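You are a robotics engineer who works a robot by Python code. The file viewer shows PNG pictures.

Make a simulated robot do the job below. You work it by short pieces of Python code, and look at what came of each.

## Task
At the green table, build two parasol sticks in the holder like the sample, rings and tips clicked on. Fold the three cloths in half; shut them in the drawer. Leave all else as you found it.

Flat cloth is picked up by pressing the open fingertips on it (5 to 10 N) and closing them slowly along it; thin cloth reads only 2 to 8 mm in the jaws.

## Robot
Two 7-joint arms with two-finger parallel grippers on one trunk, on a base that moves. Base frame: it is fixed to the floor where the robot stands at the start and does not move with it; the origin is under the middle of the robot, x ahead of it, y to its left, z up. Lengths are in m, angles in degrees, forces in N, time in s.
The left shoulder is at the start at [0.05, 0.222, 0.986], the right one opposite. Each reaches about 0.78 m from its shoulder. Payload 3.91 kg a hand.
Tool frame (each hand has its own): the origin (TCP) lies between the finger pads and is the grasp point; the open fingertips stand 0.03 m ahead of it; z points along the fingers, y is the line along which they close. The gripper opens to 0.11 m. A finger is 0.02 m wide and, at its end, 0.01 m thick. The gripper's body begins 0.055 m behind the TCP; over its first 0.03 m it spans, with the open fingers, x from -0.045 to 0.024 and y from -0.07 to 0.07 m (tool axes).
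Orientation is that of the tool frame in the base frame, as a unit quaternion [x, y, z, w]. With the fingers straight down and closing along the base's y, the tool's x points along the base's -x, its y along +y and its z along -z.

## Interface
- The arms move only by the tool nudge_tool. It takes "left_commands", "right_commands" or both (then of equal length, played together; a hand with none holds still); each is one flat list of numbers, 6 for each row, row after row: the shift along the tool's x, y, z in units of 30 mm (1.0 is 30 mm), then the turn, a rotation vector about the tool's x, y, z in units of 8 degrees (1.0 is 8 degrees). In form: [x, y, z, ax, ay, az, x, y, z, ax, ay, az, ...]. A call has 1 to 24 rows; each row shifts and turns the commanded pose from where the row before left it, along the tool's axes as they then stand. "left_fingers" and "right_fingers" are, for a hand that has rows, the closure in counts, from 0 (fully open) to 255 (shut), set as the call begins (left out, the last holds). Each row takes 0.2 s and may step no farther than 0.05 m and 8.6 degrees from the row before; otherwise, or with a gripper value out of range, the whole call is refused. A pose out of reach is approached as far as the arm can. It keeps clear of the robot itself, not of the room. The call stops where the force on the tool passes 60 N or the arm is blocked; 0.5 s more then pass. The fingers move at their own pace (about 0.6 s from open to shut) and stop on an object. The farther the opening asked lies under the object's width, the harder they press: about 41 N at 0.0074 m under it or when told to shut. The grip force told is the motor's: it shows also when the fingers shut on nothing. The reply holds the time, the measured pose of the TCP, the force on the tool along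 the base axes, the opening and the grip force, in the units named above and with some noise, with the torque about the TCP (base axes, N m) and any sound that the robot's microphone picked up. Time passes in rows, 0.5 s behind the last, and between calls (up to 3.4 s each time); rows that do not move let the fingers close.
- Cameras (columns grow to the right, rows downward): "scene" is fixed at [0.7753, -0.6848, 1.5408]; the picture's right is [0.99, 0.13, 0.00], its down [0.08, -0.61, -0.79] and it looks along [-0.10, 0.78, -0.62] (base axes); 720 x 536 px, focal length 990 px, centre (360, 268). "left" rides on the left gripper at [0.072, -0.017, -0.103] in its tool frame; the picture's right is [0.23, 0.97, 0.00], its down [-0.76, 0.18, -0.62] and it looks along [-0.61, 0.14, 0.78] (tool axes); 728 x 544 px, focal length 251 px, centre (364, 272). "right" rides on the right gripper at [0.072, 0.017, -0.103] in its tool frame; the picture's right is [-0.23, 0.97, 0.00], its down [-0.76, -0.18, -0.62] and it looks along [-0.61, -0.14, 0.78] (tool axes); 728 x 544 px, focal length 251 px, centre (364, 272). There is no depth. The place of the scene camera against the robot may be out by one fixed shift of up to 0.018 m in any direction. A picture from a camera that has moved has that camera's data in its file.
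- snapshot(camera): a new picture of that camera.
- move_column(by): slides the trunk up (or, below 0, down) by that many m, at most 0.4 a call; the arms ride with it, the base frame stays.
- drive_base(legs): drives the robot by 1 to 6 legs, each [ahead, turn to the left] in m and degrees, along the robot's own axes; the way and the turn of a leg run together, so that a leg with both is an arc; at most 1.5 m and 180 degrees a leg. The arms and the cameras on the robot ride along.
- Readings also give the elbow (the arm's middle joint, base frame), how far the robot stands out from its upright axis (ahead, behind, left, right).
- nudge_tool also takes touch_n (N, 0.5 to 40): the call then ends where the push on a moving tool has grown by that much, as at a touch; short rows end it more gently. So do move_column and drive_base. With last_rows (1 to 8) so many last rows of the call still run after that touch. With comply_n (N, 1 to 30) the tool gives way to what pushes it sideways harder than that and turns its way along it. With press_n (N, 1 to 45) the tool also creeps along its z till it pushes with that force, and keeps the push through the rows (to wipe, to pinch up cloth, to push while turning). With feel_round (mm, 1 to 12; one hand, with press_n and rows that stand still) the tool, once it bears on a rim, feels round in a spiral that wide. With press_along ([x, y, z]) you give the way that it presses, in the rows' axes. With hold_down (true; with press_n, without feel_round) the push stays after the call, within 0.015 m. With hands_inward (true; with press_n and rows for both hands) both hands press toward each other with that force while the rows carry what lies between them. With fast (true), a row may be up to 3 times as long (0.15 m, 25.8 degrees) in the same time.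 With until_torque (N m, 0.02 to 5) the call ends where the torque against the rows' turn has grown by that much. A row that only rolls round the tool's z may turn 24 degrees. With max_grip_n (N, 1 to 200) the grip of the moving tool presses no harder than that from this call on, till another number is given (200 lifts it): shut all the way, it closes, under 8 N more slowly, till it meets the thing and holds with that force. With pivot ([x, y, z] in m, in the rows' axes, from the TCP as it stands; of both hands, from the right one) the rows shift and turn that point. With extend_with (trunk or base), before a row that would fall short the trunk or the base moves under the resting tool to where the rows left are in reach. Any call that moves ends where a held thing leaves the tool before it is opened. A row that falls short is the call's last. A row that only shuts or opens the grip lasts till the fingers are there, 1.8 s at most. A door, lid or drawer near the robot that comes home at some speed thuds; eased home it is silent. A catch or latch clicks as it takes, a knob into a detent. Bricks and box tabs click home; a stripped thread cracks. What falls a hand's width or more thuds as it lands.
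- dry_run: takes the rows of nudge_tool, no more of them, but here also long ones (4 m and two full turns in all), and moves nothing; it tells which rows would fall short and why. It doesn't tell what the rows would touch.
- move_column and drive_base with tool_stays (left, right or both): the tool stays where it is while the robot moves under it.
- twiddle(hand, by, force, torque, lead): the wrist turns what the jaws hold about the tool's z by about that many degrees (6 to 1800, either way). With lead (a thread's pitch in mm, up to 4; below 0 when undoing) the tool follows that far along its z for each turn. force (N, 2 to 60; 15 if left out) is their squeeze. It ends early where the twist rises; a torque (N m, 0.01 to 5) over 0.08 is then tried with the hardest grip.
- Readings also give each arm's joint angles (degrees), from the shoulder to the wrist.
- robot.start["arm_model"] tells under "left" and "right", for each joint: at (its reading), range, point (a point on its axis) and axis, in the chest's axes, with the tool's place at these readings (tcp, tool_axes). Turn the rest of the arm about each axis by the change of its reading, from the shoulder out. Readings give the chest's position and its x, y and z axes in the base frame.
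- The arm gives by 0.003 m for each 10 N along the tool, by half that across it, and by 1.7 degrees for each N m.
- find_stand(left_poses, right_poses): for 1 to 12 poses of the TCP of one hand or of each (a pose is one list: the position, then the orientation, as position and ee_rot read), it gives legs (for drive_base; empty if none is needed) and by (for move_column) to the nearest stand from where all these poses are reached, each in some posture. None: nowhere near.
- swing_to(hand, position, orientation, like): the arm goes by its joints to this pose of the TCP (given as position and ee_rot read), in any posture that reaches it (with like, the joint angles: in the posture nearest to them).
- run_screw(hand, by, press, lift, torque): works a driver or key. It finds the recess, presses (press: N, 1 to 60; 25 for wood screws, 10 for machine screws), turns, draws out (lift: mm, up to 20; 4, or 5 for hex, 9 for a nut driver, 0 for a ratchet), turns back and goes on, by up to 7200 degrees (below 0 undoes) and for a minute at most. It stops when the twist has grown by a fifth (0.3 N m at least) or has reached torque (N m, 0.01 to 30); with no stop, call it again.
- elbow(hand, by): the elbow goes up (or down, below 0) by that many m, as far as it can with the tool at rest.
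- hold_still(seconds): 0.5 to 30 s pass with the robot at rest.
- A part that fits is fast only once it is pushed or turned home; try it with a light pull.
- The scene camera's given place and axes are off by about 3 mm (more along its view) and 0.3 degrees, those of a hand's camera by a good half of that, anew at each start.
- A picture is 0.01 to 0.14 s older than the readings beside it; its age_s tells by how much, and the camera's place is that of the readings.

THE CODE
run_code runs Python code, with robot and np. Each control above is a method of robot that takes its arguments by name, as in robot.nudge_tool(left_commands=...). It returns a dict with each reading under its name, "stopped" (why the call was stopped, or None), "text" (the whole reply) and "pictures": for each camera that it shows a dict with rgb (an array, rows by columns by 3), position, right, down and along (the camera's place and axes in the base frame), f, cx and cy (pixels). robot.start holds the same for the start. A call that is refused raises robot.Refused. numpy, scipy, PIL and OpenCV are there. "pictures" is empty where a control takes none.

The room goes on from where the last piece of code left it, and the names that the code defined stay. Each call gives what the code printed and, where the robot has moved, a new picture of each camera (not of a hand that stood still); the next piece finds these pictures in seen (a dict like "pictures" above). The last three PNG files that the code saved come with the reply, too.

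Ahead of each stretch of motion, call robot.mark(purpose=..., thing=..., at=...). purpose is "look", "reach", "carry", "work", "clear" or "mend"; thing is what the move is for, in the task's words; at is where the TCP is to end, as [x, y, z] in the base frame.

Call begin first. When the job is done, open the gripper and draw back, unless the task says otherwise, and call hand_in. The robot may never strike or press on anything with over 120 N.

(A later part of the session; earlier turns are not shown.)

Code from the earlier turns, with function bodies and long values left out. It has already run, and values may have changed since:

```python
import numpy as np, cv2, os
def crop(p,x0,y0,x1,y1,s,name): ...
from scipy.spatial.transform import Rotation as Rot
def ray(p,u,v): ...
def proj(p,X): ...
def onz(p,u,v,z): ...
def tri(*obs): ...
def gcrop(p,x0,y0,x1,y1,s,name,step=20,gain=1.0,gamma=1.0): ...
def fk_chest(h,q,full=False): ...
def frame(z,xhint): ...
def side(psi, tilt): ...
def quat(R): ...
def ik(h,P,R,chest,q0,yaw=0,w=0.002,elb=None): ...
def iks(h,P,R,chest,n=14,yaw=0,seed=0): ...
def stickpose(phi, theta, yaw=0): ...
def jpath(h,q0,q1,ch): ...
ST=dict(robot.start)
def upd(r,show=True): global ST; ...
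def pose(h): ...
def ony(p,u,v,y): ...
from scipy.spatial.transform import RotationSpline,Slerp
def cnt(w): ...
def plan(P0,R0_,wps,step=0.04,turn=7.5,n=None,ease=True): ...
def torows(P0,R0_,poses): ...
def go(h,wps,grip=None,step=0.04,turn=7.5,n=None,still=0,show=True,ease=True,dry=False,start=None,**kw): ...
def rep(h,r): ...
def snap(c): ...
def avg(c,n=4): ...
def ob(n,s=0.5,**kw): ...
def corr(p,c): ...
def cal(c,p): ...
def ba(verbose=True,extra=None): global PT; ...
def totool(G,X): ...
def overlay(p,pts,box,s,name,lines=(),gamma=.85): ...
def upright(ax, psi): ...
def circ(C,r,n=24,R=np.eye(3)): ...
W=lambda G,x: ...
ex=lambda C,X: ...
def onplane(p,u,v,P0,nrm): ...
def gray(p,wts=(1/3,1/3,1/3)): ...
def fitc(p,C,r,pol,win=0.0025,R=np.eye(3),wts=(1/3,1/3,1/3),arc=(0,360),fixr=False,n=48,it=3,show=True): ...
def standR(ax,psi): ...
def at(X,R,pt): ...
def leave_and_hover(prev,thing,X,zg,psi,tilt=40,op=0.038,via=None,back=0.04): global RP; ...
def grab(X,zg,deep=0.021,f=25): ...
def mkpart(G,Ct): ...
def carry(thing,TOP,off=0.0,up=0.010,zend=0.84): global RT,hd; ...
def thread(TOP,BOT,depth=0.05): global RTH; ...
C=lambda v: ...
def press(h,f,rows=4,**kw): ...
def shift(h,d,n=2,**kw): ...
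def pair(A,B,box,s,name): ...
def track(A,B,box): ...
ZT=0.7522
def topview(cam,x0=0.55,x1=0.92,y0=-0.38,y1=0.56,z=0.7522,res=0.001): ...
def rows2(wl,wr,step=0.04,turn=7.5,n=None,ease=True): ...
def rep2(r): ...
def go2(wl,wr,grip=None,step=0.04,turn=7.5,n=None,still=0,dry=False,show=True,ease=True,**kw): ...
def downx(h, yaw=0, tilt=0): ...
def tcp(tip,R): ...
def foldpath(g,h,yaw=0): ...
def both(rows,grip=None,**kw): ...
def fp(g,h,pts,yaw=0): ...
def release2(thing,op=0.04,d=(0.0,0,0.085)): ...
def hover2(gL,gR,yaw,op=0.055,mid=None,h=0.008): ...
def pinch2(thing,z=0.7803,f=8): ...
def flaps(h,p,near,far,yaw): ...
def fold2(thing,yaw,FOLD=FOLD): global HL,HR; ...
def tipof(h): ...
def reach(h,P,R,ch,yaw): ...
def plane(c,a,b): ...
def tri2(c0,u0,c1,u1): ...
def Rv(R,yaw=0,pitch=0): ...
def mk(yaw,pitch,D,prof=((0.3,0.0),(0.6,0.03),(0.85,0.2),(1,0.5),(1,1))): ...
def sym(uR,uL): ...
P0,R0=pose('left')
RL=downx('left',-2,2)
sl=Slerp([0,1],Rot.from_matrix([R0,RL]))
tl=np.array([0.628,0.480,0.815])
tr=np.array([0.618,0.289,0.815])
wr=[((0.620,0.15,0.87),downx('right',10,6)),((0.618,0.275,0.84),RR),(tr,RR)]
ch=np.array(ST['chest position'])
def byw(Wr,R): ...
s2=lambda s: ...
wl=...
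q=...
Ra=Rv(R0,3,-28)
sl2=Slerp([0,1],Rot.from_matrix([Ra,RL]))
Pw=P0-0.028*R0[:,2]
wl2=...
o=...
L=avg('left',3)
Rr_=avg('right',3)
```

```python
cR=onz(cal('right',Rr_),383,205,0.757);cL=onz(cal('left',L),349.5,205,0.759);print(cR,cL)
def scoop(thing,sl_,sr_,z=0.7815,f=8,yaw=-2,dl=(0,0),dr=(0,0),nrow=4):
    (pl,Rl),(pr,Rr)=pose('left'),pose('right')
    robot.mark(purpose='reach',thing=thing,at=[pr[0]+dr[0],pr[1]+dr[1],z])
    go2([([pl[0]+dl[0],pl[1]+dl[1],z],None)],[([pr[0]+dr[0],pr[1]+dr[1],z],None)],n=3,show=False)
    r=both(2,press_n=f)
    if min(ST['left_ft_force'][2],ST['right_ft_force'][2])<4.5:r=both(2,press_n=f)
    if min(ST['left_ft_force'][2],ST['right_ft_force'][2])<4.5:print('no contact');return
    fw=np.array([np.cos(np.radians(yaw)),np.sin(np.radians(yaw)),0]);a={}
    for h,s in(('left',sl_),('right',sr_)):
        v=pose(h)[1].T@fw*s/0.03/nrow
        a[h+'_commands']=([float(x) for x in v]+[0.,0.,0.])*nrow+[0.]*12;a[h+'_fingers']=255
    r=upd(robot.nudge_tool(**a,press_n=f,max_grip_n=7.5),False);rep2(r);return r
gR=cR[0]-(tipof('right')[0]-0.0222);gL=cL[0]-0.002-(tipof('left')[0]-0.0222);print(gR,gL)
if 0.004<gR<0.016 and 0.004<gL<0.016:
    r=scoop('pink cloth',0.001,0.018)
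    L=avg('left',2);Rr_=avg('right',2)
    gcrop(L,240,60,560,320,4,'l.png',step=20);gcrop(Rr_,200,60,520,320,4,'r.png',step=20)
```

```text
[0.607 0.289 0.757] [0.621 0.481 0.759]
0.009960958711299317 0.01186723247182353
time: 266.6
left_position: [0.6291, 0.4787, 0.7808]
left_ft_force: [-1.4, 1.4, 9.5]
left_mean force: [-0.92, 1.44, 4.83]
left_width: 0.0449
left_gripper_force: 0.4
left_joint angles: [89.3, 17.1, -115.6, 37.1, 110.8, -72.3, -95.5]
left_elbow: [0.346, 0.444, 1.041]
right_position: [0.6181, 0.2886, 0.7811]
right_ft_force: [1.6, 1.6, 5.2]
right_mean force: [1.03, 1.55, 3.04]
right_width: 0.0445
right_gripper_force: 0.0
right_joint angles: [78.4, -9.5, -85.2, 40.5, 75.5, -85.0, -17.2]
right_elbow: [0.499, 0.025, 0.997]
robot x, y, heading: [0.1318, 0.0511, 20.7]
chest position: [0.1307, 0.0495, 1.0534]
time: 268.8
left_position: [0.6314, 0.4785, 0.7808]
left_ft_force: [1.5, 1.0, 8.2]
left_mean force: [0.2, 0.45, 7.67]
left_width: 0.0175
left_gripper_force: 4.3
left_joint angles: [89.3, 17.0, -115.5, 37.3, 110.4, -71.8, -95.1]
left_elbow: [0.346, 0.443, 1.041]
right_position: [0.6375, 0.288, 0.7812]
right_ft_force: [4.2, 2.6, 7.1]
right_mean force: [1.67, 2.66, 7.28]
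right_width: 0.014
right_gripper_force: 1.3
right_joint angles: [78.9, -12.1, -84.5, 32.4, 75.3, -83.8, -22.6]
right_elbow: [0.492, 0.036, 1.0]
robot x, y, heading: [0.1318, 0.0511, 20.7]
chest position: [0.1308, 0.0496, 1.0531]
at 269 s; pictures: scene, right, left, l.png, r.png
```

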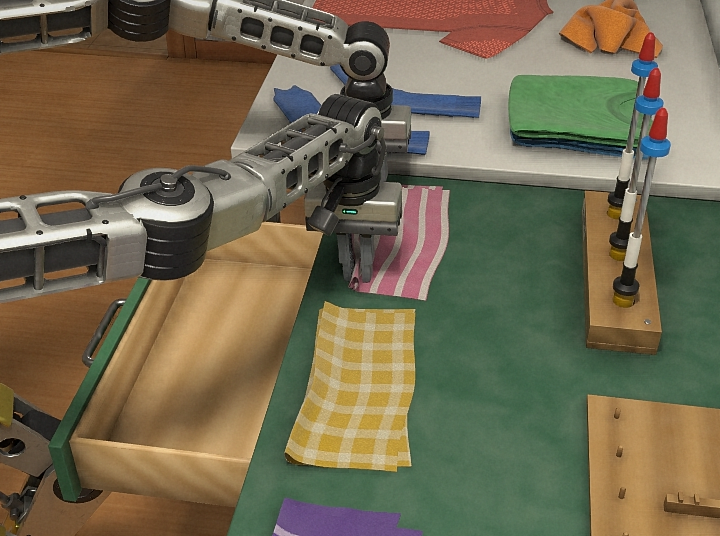

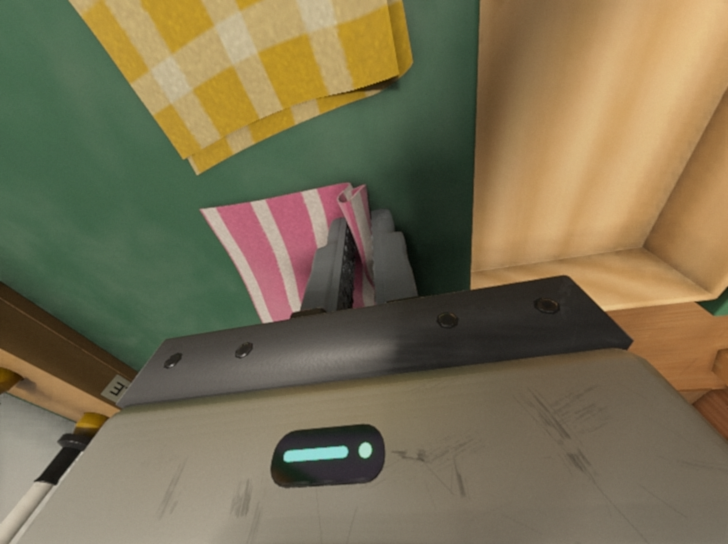

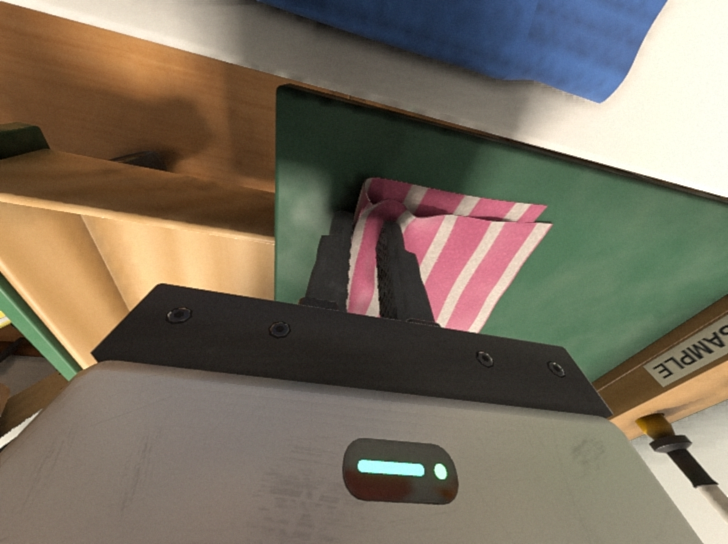

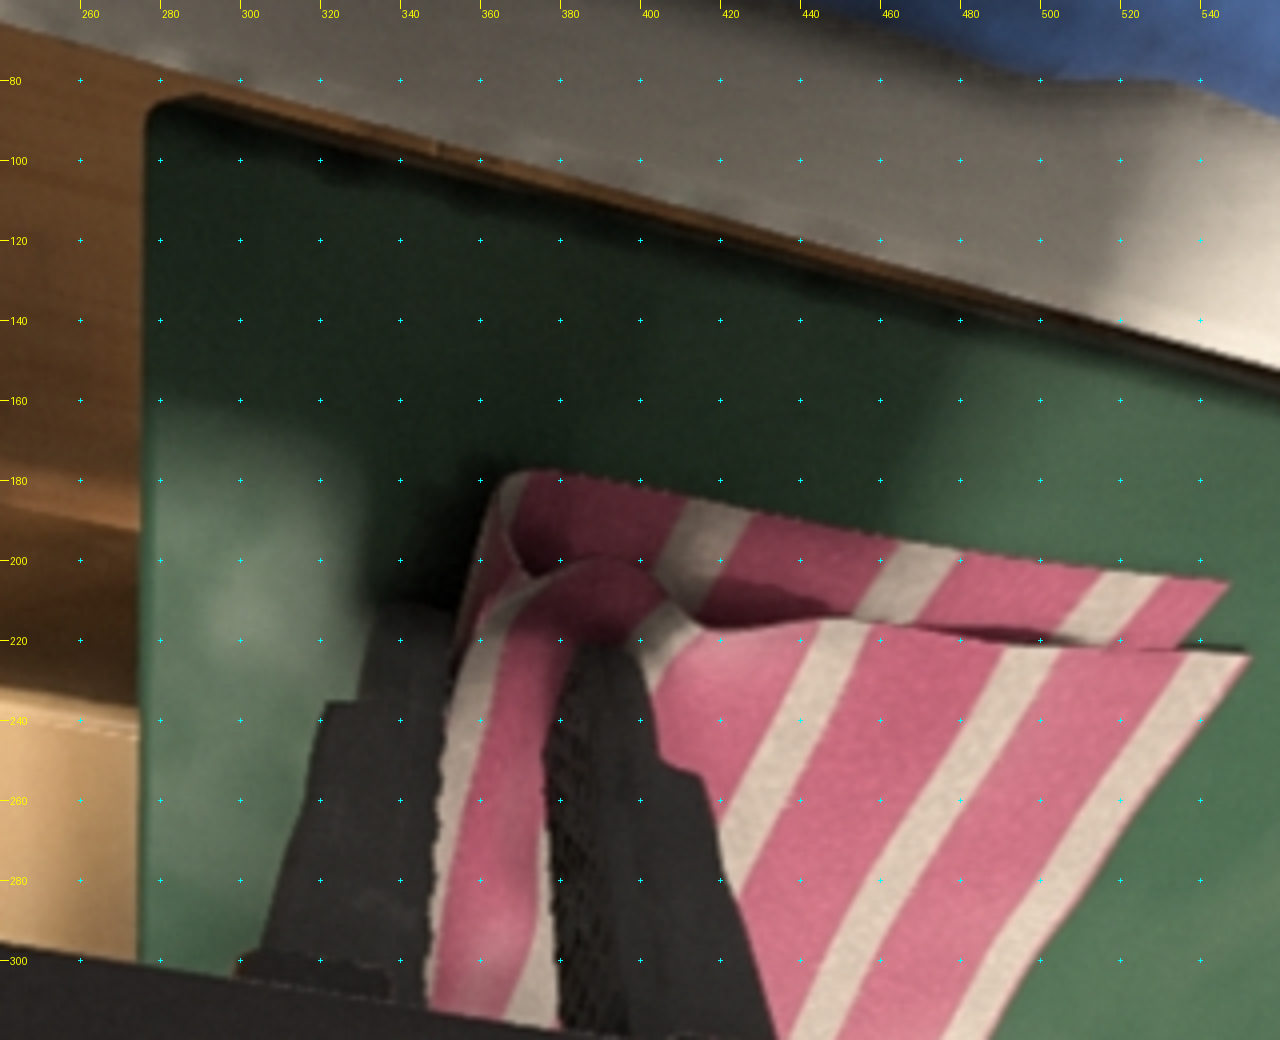

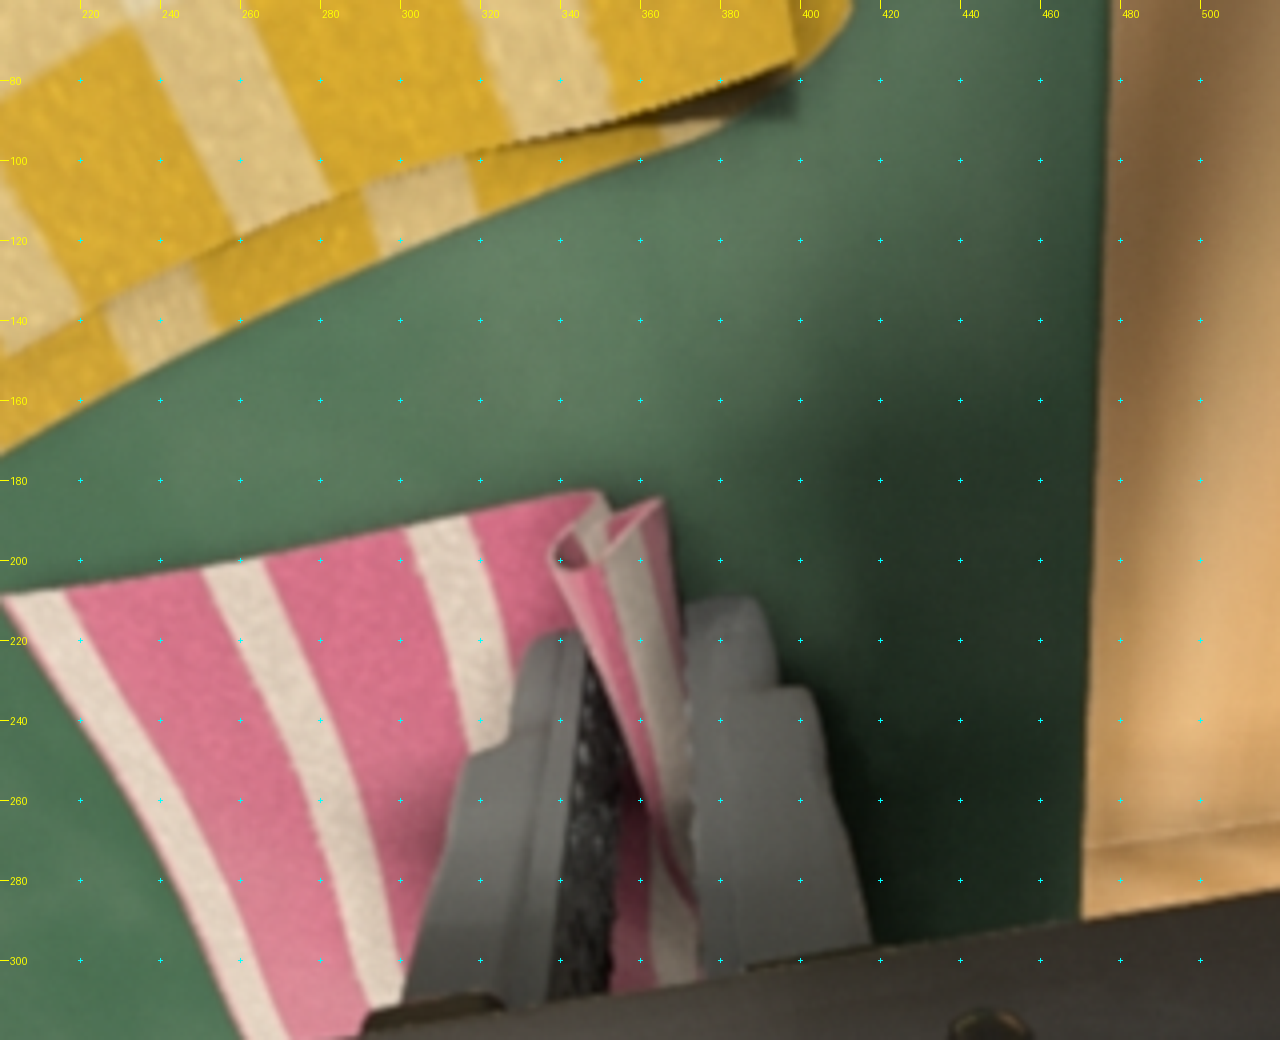

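```python
r=both(2,grip=255,press_n=7,max_grip_n=7.5)
L=avg('left',2);Rr_=avg('right',2)
gcrop(L,280,120,580,320,3,'l.png',step=20);gcrop(Rr_,180,120,480,320,3,'r.png',step=20)
```

```text
time: 269.7
left_position: [0.6301, 0.4784, 0.7809]
left_ft_force: [-3.0, 0.9, 7.2]
left_mean force: [-2.53, 0.9, 7.48]
left_width: 0.0137
left_gripper_force: 5.0
left_joint angles: [89.4, 17.1, -115.5, 37.4, 110.2, -72.0, -95.4]
left_elbow: [0.346, 0.444, 1.041]
right_position: [0.6362, 0.2882, 0.7815]
right_ft_force: [1.4, 1.8, 6.7]
right_mean force: [1.45, 1.63, 6.66]
right_width: 0.0043
right_gripper_force: 6.0
right_joint angles: [78.9, -12.1, -84.4, 32.3, 75.4, -84.0, -22.7]
right_elbow: [0.491, 0.036, 1.0]
robot x, y, heading: [0.1317, 0.0511, 20.7]
chest position: [0.1304, 0.0494, 1.0531]
at 270 s; pictures: scene, right, l.png, r.png
```

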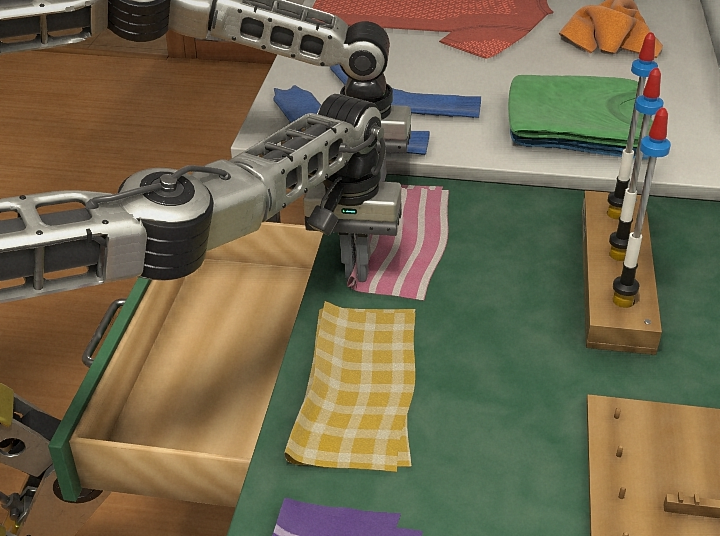

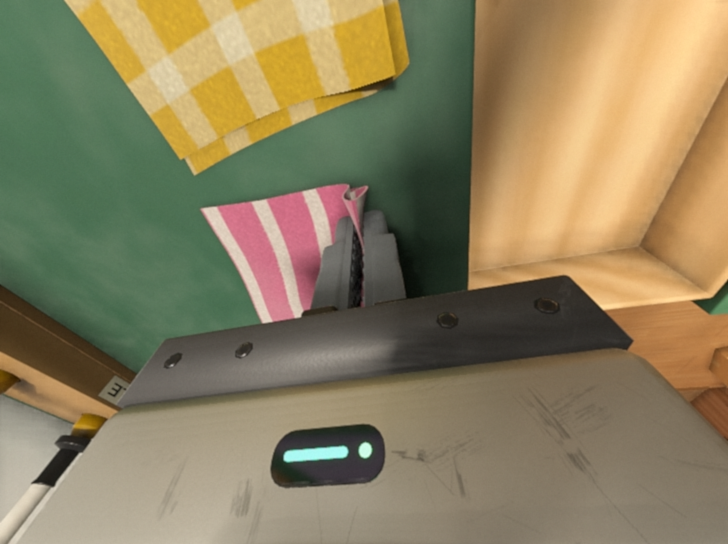

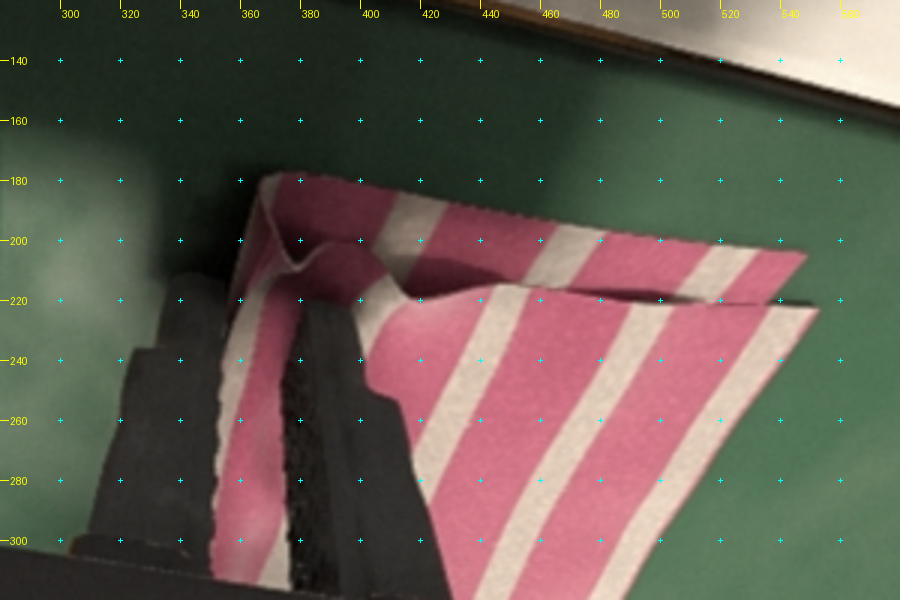

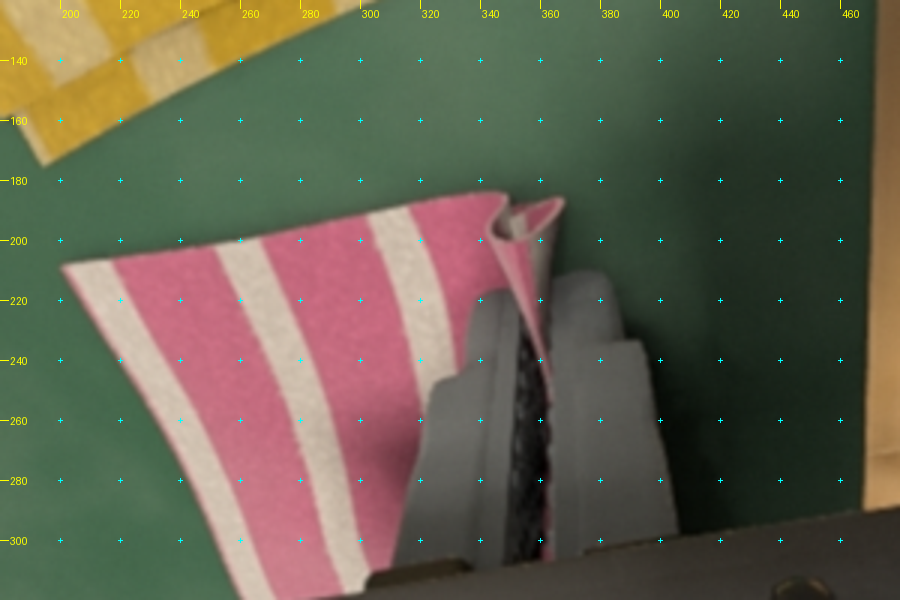

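```python
r=both(1,grip=255,max_grip_n=20)
L=avg('left',2);gcrop(L,280,120,580,320,3,'l.png',step=20)
```

```text
time: 270.6
left_position: [0.6293, 0.4774, 0.7815]
left_ft_force: [-6.3, -2.6, 9.0]
left_mean force: [-4.67, -0.24, 8.02]
left_width: 0.0051
left_gripper_force: 17.4
left_joint angles: [89.4, 17.1, -115.4, 37.5, 110.4, -72.3, -95.3]
left_elbow: [0.346, 0.444, 1.041]
right_position: [0.6358, 0.2881, 0.7814]
right_ft_force: [1.2, 3.8, 6.8]
right_mean force: [0.82, 1.81, 7.85]
right_width: 0.0027
right_gripper_force: 21.2
right_joint angles: [78.8, -11.9, -84.4, 32.9, 75.4, -83.9, -22.4]
right_elbow: [0.492, 0.035, 0.999]
robot x, y, heading: [0.1317, 0.0511, 20.7]
chest position: [0.1303, 0.0493, 1.0531]
at 271 s; pictures: scene, left, l.png
```

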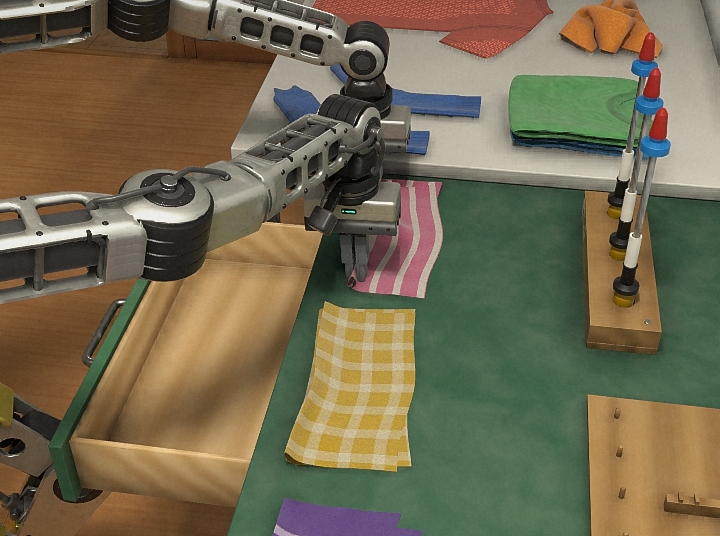

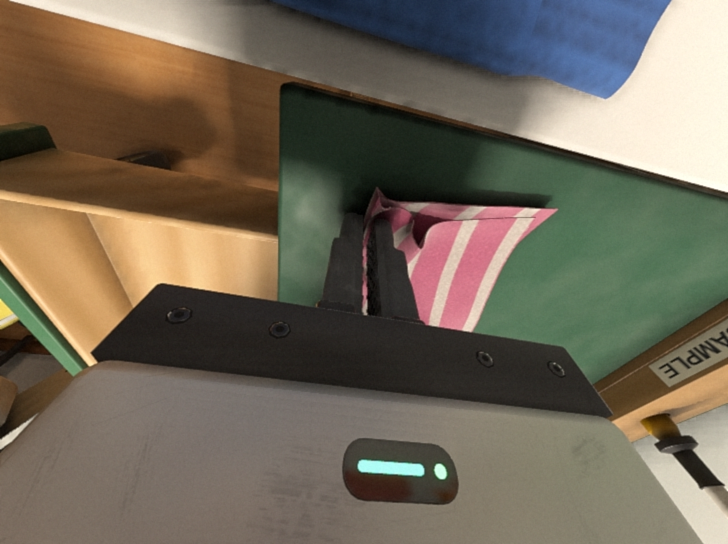

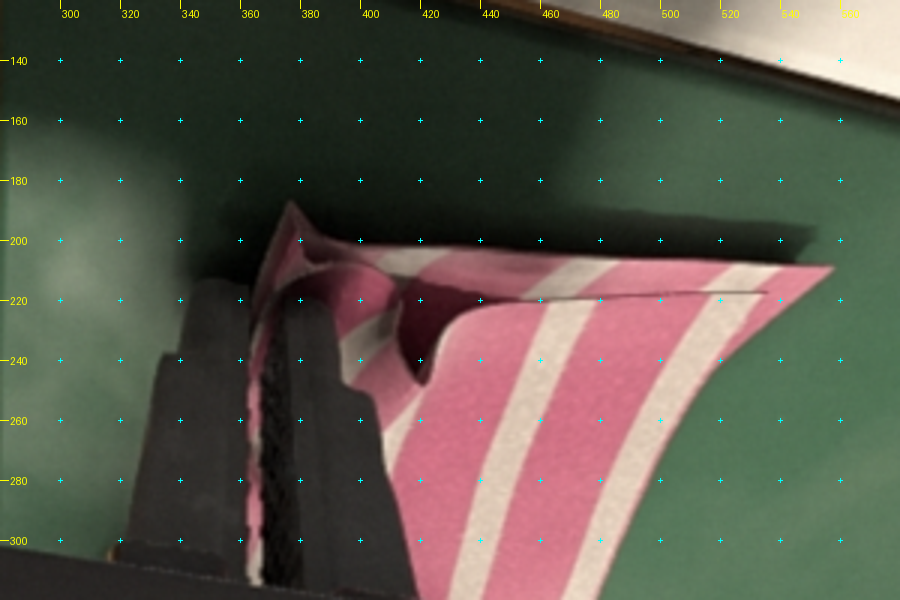

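```python
def tipw(h,x,y,z,t,yaw=-1.3):
    R=downx(h,yaw,t);return (tcp([x,y,z],R),R)
SL=0.0227
def pair2(x,yc,z,t,half):   # both fingertips on a line parallel to the drawer front
    return tipw('left',x+SL*(yc+half-0.22),yc+half,z,t),tipw('right',x+SL*(yc-half-0.22),yc-half,z,t)
gl,gr=tipof('left'),tipof('right');half=np.linalg.norm((gl-gr)[:2])/2;yc=(gl[1]+gr[1])/2;print(gl,gr,half)
YC=0.215
wl=[tipw('left',gl[0],gl[1],ZT+0.03,2,-2),tipw('left',gl[0]-0.003,gl[1],ZT+0.09,2,-2)];wr=[tipw('right',gr[0]-0.001,gr[1],ZT+0.03,2,-2),tipw('right',gr[0]-0.008,gr[1],ZT+0.09,2,-2)]
for x,y,z,t in[(0.605,yc-0.02,ZT+0.14,2),(0.565,(yc+YC)/2-0.02,ZT+0.14,2),(0.551,YC,ZT+0.11,3)]:
    a,b=pair2(x,y,z,t,half);wl.append(a);wr.append(b)
o=go2(wl,wr,step=0.022,dry=True)
if 'every row' in o['text']:
    robot.mark(purpose='carry',thing='pink cloth',at=list(pair2(0.422,YC,0.662,6,half)[1][0]))
    r=go2(wl,wr,step=0.022,grip=255,max_grip_n=20)
    L=avg('left',2);Rr_=avg('right',2);S=avg('scene',2)
    gcrop(L,240,100,560,320,3,'l.png',step=20);gcrop(Rr_,180,100,500,320,3,'r.png',step=20);gcrop(S,140,120,420,460,3,'s.png',step=20)
```

```text
[0.63  0.478 0.752] [0.637 0.288 0.751] 0.09470902584263036
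16 rows every row is in reach
time: 274.6
left_position: [0.5524, 0.3119, 0.8879]
left_ft_force: [-1.3, 0.5, 1.0]
left_width: 0.0023
left_gripper_force: 21.0
left_joint angles: [110.4, 24.5, -114.2, 89.1, 107.9, -73.0, -53.4]
left_elbow: [0.308, 0.469, 1.143]
right_position: [0.5482, 0.1208, 0.8892]
right_ft_force: [0.2, 1.5, -0.8]
right_width: 0.0027
right_gripper_force: 21.3
right_joint angles: [85.3, 28.7, -79.6, 105.2, 85.8, -99.7, 7.7]
right_elbow: [0.554, -0.162, 1.035]
robot x, y, heading: [0.1318, 0.0511, 20.7]
chest position: [0.1313, 0.0502, 1.0533]
at 275 s; pictures: scene, right, left, l.png, r.png, s.png
```

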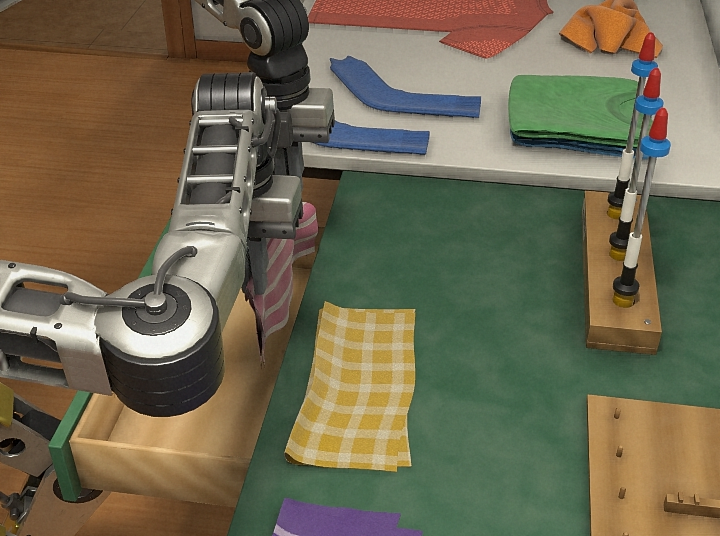

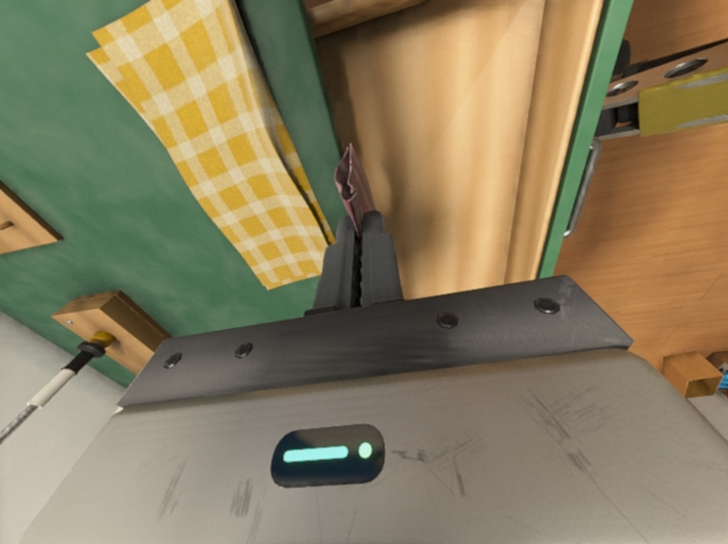

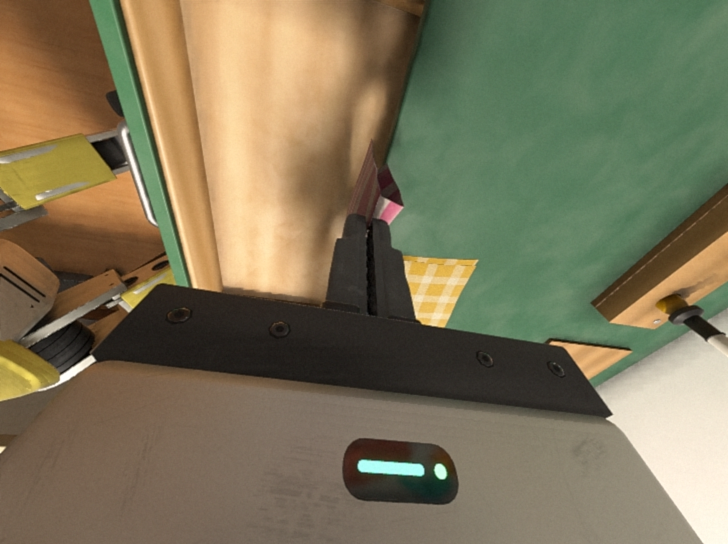

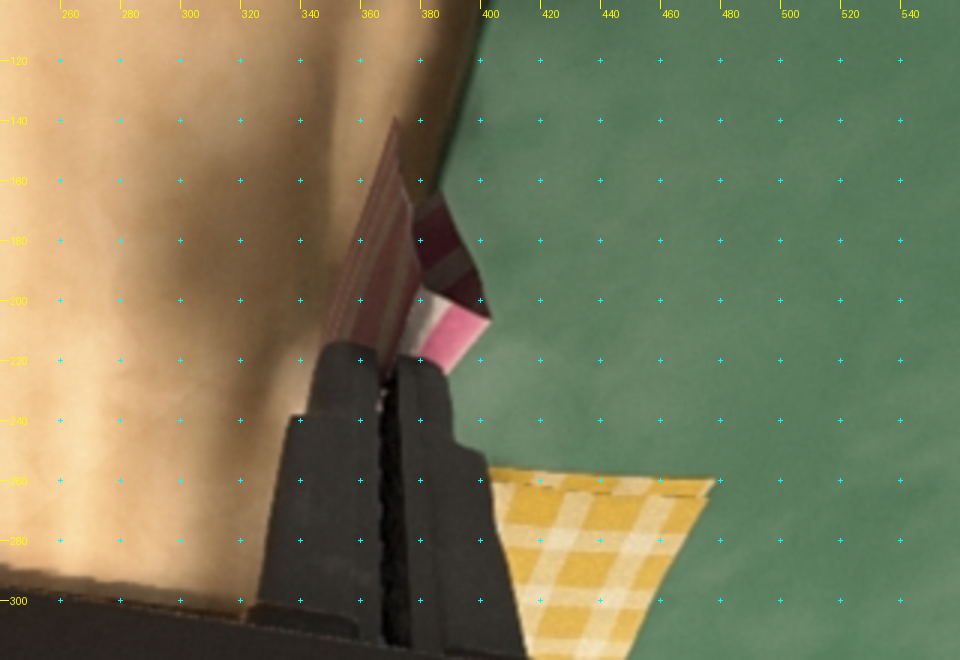

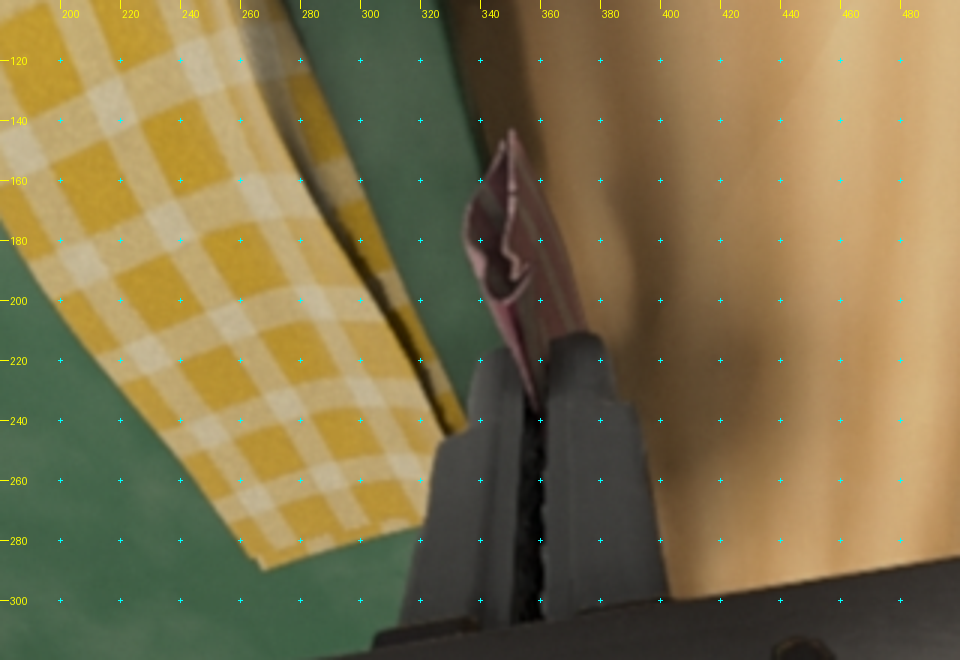

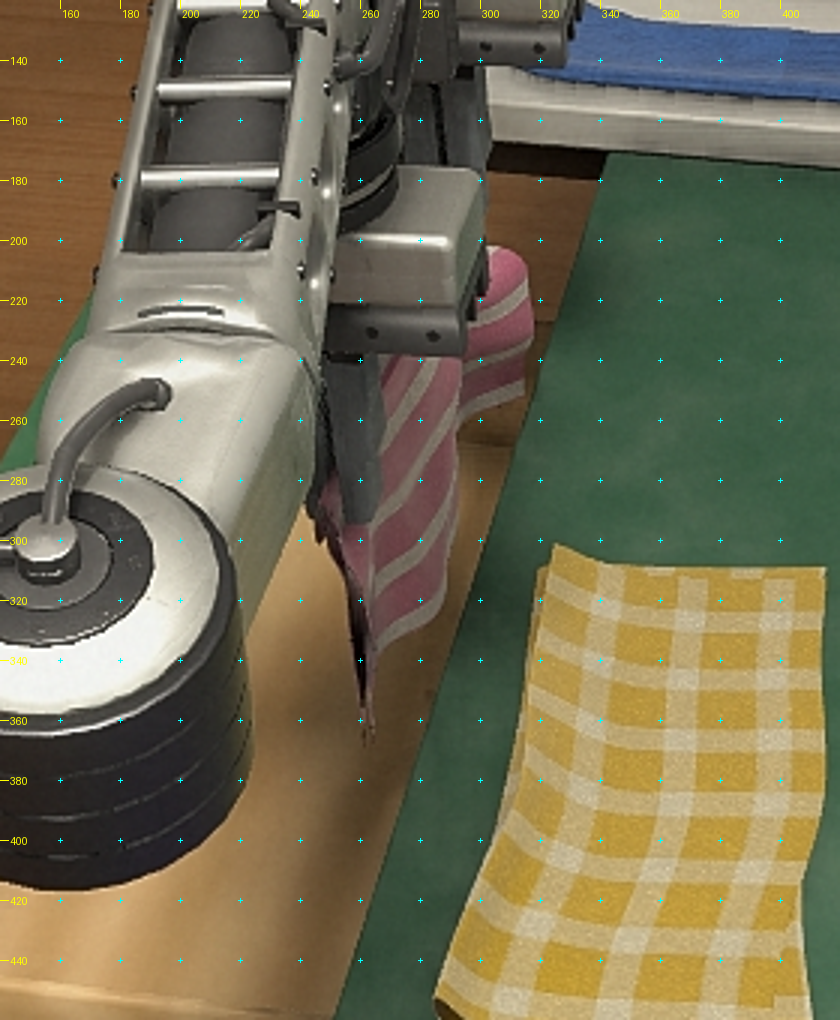

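```python
CS=cal('scene',S);CL=cal('left',L);CR=cal('right',Rr_)
print(tipof('left'),tipof('right'))
print('right corner',tri((CR,350.5,143),(CS,263,368)))
print('left top corner',tri((CL,387,162),(CS,314,247)))
for z in(0.73,0.74,0.75,0.76):print(z,onz(CL,372,139,z),onz(CL,387,162,z))
```

```text
[0.554 0.312 0.858] [0.549 0.12  0.859]
right corner (array([0.557, 0.09 , 0.772]), [array([-0.7,  0.7]), array([-0.6,  0.2])])
left top corner (array([0.575, 0.328, 0.765]), [array([-0.8,  0. ]), array([ 0.5, -0.1])])
0.73 [0.564 0.336 0.73 ] [0.583 0.319 0.73 ]
0.74 [0.562 0.338 0.74 ] [0.581 0.321 0.74 ]
0.75 [0.561 0.339 0.75 ] [0.579 0.324 0.75 ]
0.76 [0.56  0.341 0.76 ] [0.577 0.326 0.76 ]
at 275 s; pictures: none, as the robot has not moved
```

```python
ZF=0.646
def lay(thing,half,YC,zs,xe=0.422,x0=0.545,hang=0.108):
    pts=[(x0+0.001,hang+0.06,3),(x0-0.002,hang,4),(x0-0.036,hang*0.70,5),(x0-0.074,hang*0.40,6),(xe+0.02,0.022,7),(xe,0.017,7)]
    wl=[];wr=[]
    for x,dz,t in pts:
        a,b=pair2(x,YC,zs+dz,t,half);wl.append(a);wr.append(b)
    o=go2(wl,wr,step=0.016,dry=True)
    if 'every row' not in o['text']:return
    robot.mark(purpose='carry',thing=thing,at=list(wr[-1][0]))
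    return go2(wl,wr,step=0.016)
r=lay('pink cloth',0.0955,0.216,ZF)
L=avg('left',2);Rr_=avg('right',2);S=avg('scene',2)
gcrop(L,240,100,600,340,3,'l.png',step=20);gcrop(Rr_,140,100,500,340,3,'r.png',step=20);gcrop(S,40,200,340,500,3,'s.png',step=20)
```

```text
18 rows every row is in reach
time: 278.8
left_position: [0.4199, 0.3117, 0.6939]
left_ft_force: [0.4, 0.3, 1.6]
left_width: 0.0023
left_gripper_force: 21.3
left_joint angles: [89.0, 37.3, -125.0, 115.8, 64.8, -56.1, -24.3]
left_elbow: [0.271, 0.519, 1.037]
right_position: [0.4171, 0.1211, 0.6923]
right_ft_force: [0.9, 0.7, 0.4]
right_width: 0.0027
right_gripper_force: 21.5
right_joint angles: [62.7, 21.1, -100.4, 116.7, 51.8, -88.1, 32.1]
right_elbow: [0.523, -0.134, 0.919]
robot x, y, heading: [0.1318, 0.0511, 20.7]
chest position: [0.1315, 0.05, 1.0529]
at 279 s; pictures: scene, right, left, l.png, r.png, s.png
```

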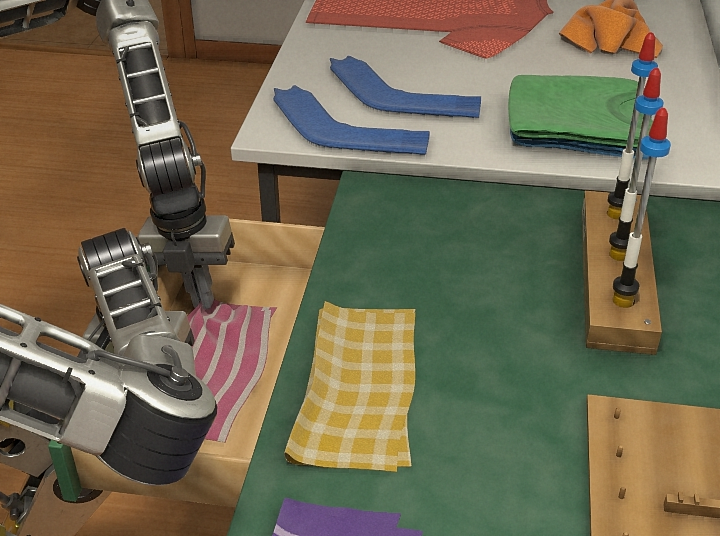

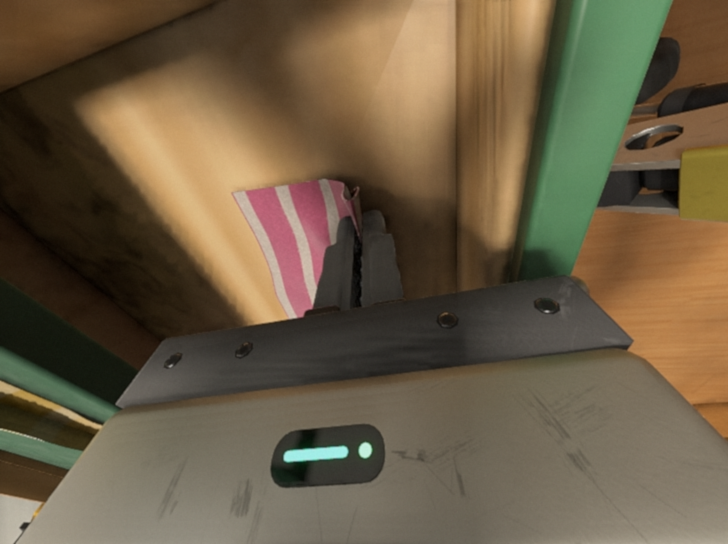

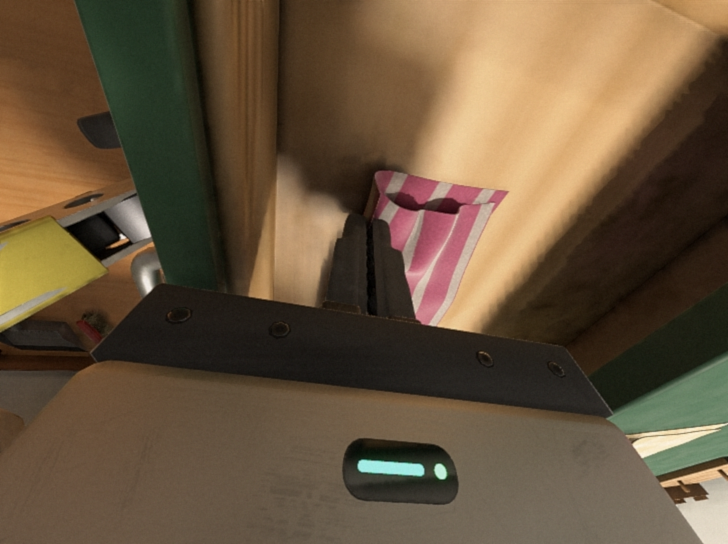

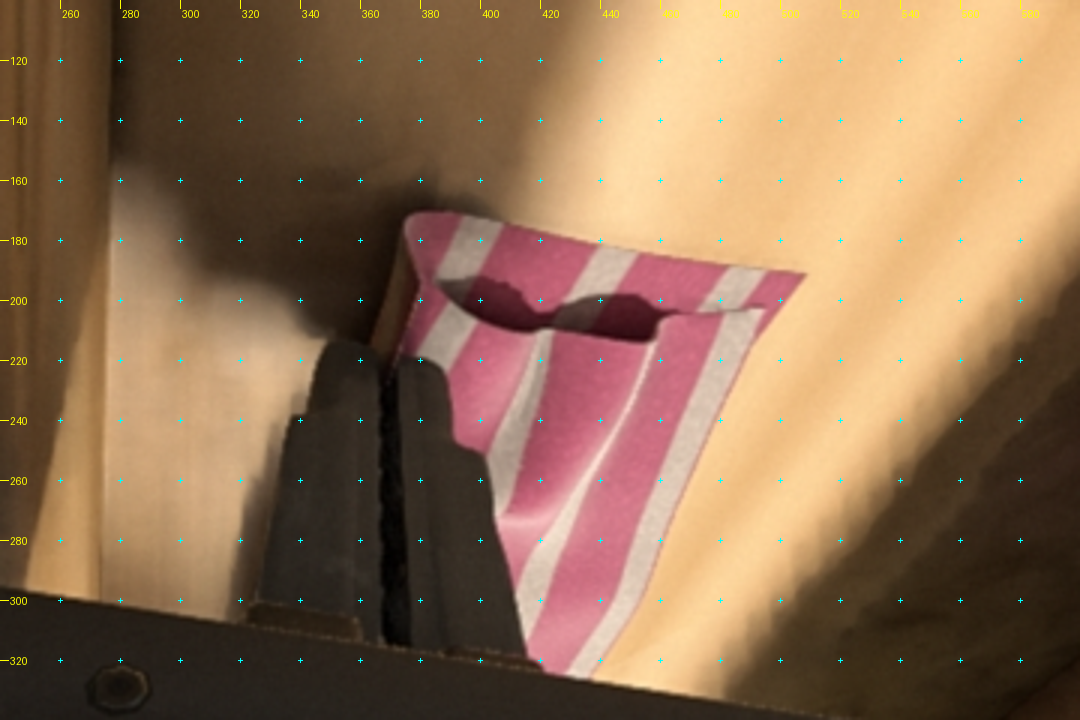

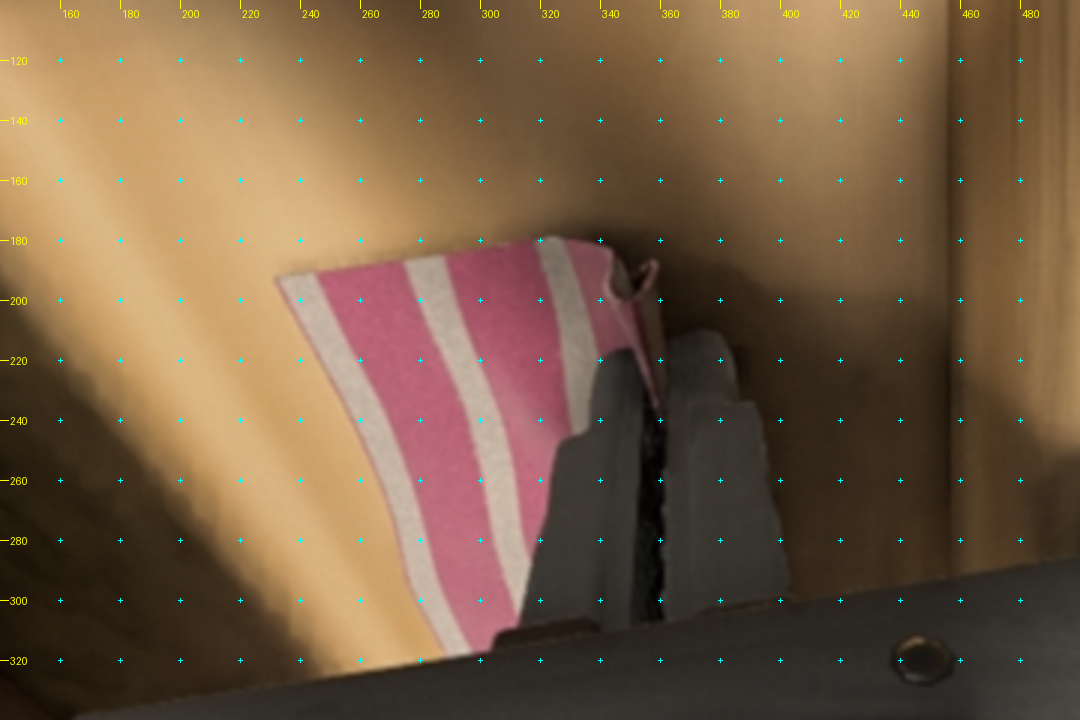

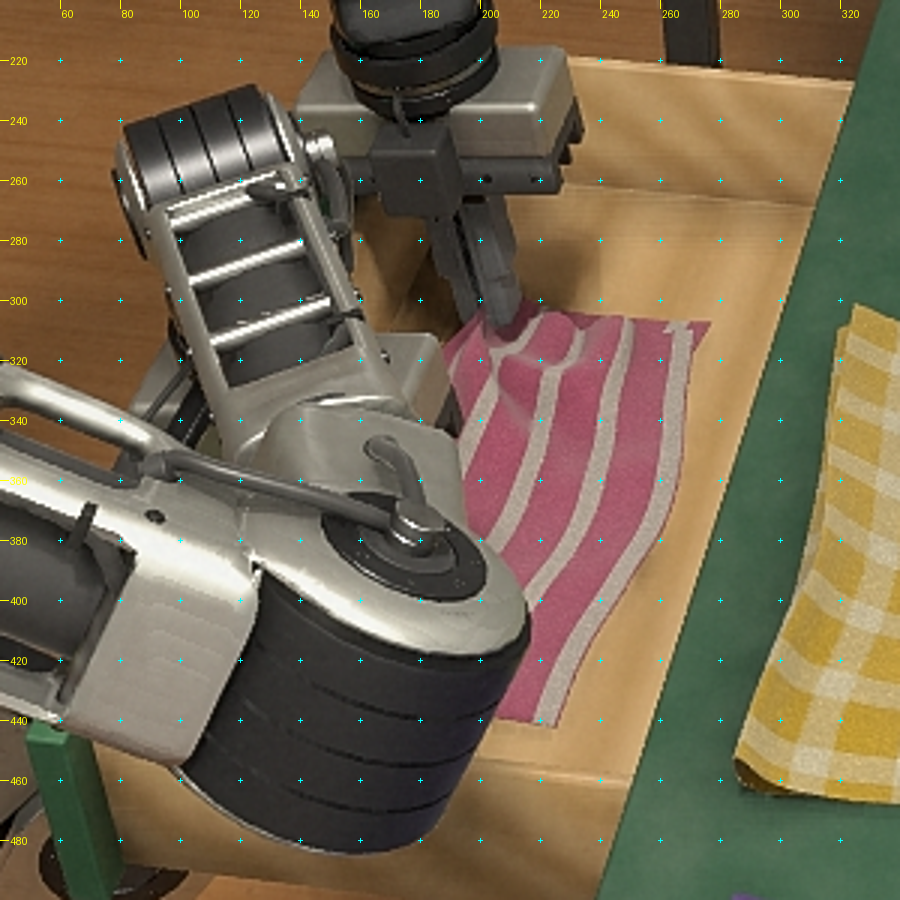

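```python
def leave(thing,nxt,tl,tr,yaw,op):
    (pl,Rl),(pr,Rr)=pose('left'),pose('right');RL=downx('left',yaw,2);RR=downx('right',yaw,2)
    wl=[(pl+[0.002,0,0.04],Rl),(pl+[0.035,-0.01,0.115],RL),((tl[0]-0.07,(pl[1]+2*tl[1])/3,0.835),RL),((tl[0]-0.012,tl[1],0.832),RL),(tl,RL)]
    wr=[(pr+[0.002,0,0.04],Rr),(pr+[0.035,-0.01,0.115],RR),((tr[0]-0.07,(pr[1]+2*tr[1])/3,0.835),RR),((tr[0]-0.012,tr[1],0.832),RR),(tr,RR)]
    o=go2(wl,wr,dry=True)
    if 'every row' not in o['text']:return
    robot.mark(purpose='clear',thing=thing,at=list(pr+[0.002,0,0.04]))
    go2([(pl,None)],[(pr,None)],grip=cnt(op),n=1,show=False,max_grip_n=200)
    robot.mark(purpose='reach',thing=nxt,at=list(tr))
    return go2(wl,wr)
r=leave('pink cloth','yellow cloth',np.array([0.611,0.199,0.815]),np.array([0.610,0.003,0.815]),-1,0.038)
L=avg('left',2);Rr_=avg('right',2);S=avg('scene',3)
gcrop(L,240,80,600,340,3,'l.png',step=20);gcrop(Rr_,140,80,500,340,3,'r.png',step=20);gcrop(S,40,200,340,500,3,'s.png',step=20)
```

```text
10 rows every row is in reach
time: 281.9
left_position: [0.6104, 0.199, 0.8158]
left_ft_force: [-0.4, 1.0, 0.4]
left_width: 0.0382
left_gripper_force: 0.1
left_joint angles: [95.3, 1.6, -108.3, 66.4, 101.2, -74.1, -49.3]
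left_elbow: [0.381, 0.371, 1.073]
right_position: [0.6095, 0.0034, 0.8158]
right_ft_force: [0.2, 1.8, 0.0]
right_width: 0.0374
right_gripper_force: 0.1
right_joint angles: [76.1, 50.5, -81.4, 107.9, 78.7, -90.3, -11.8]
right_elbow: [0.52, -0.273, 1.006]
robot x, y, heading: [0.1317, 0.0511, 20.7]
chest position: [0.1315, 0.0501, 1.0519]
at 282 s; pictures: scene, right, left, l.png, r.png, s.png
```

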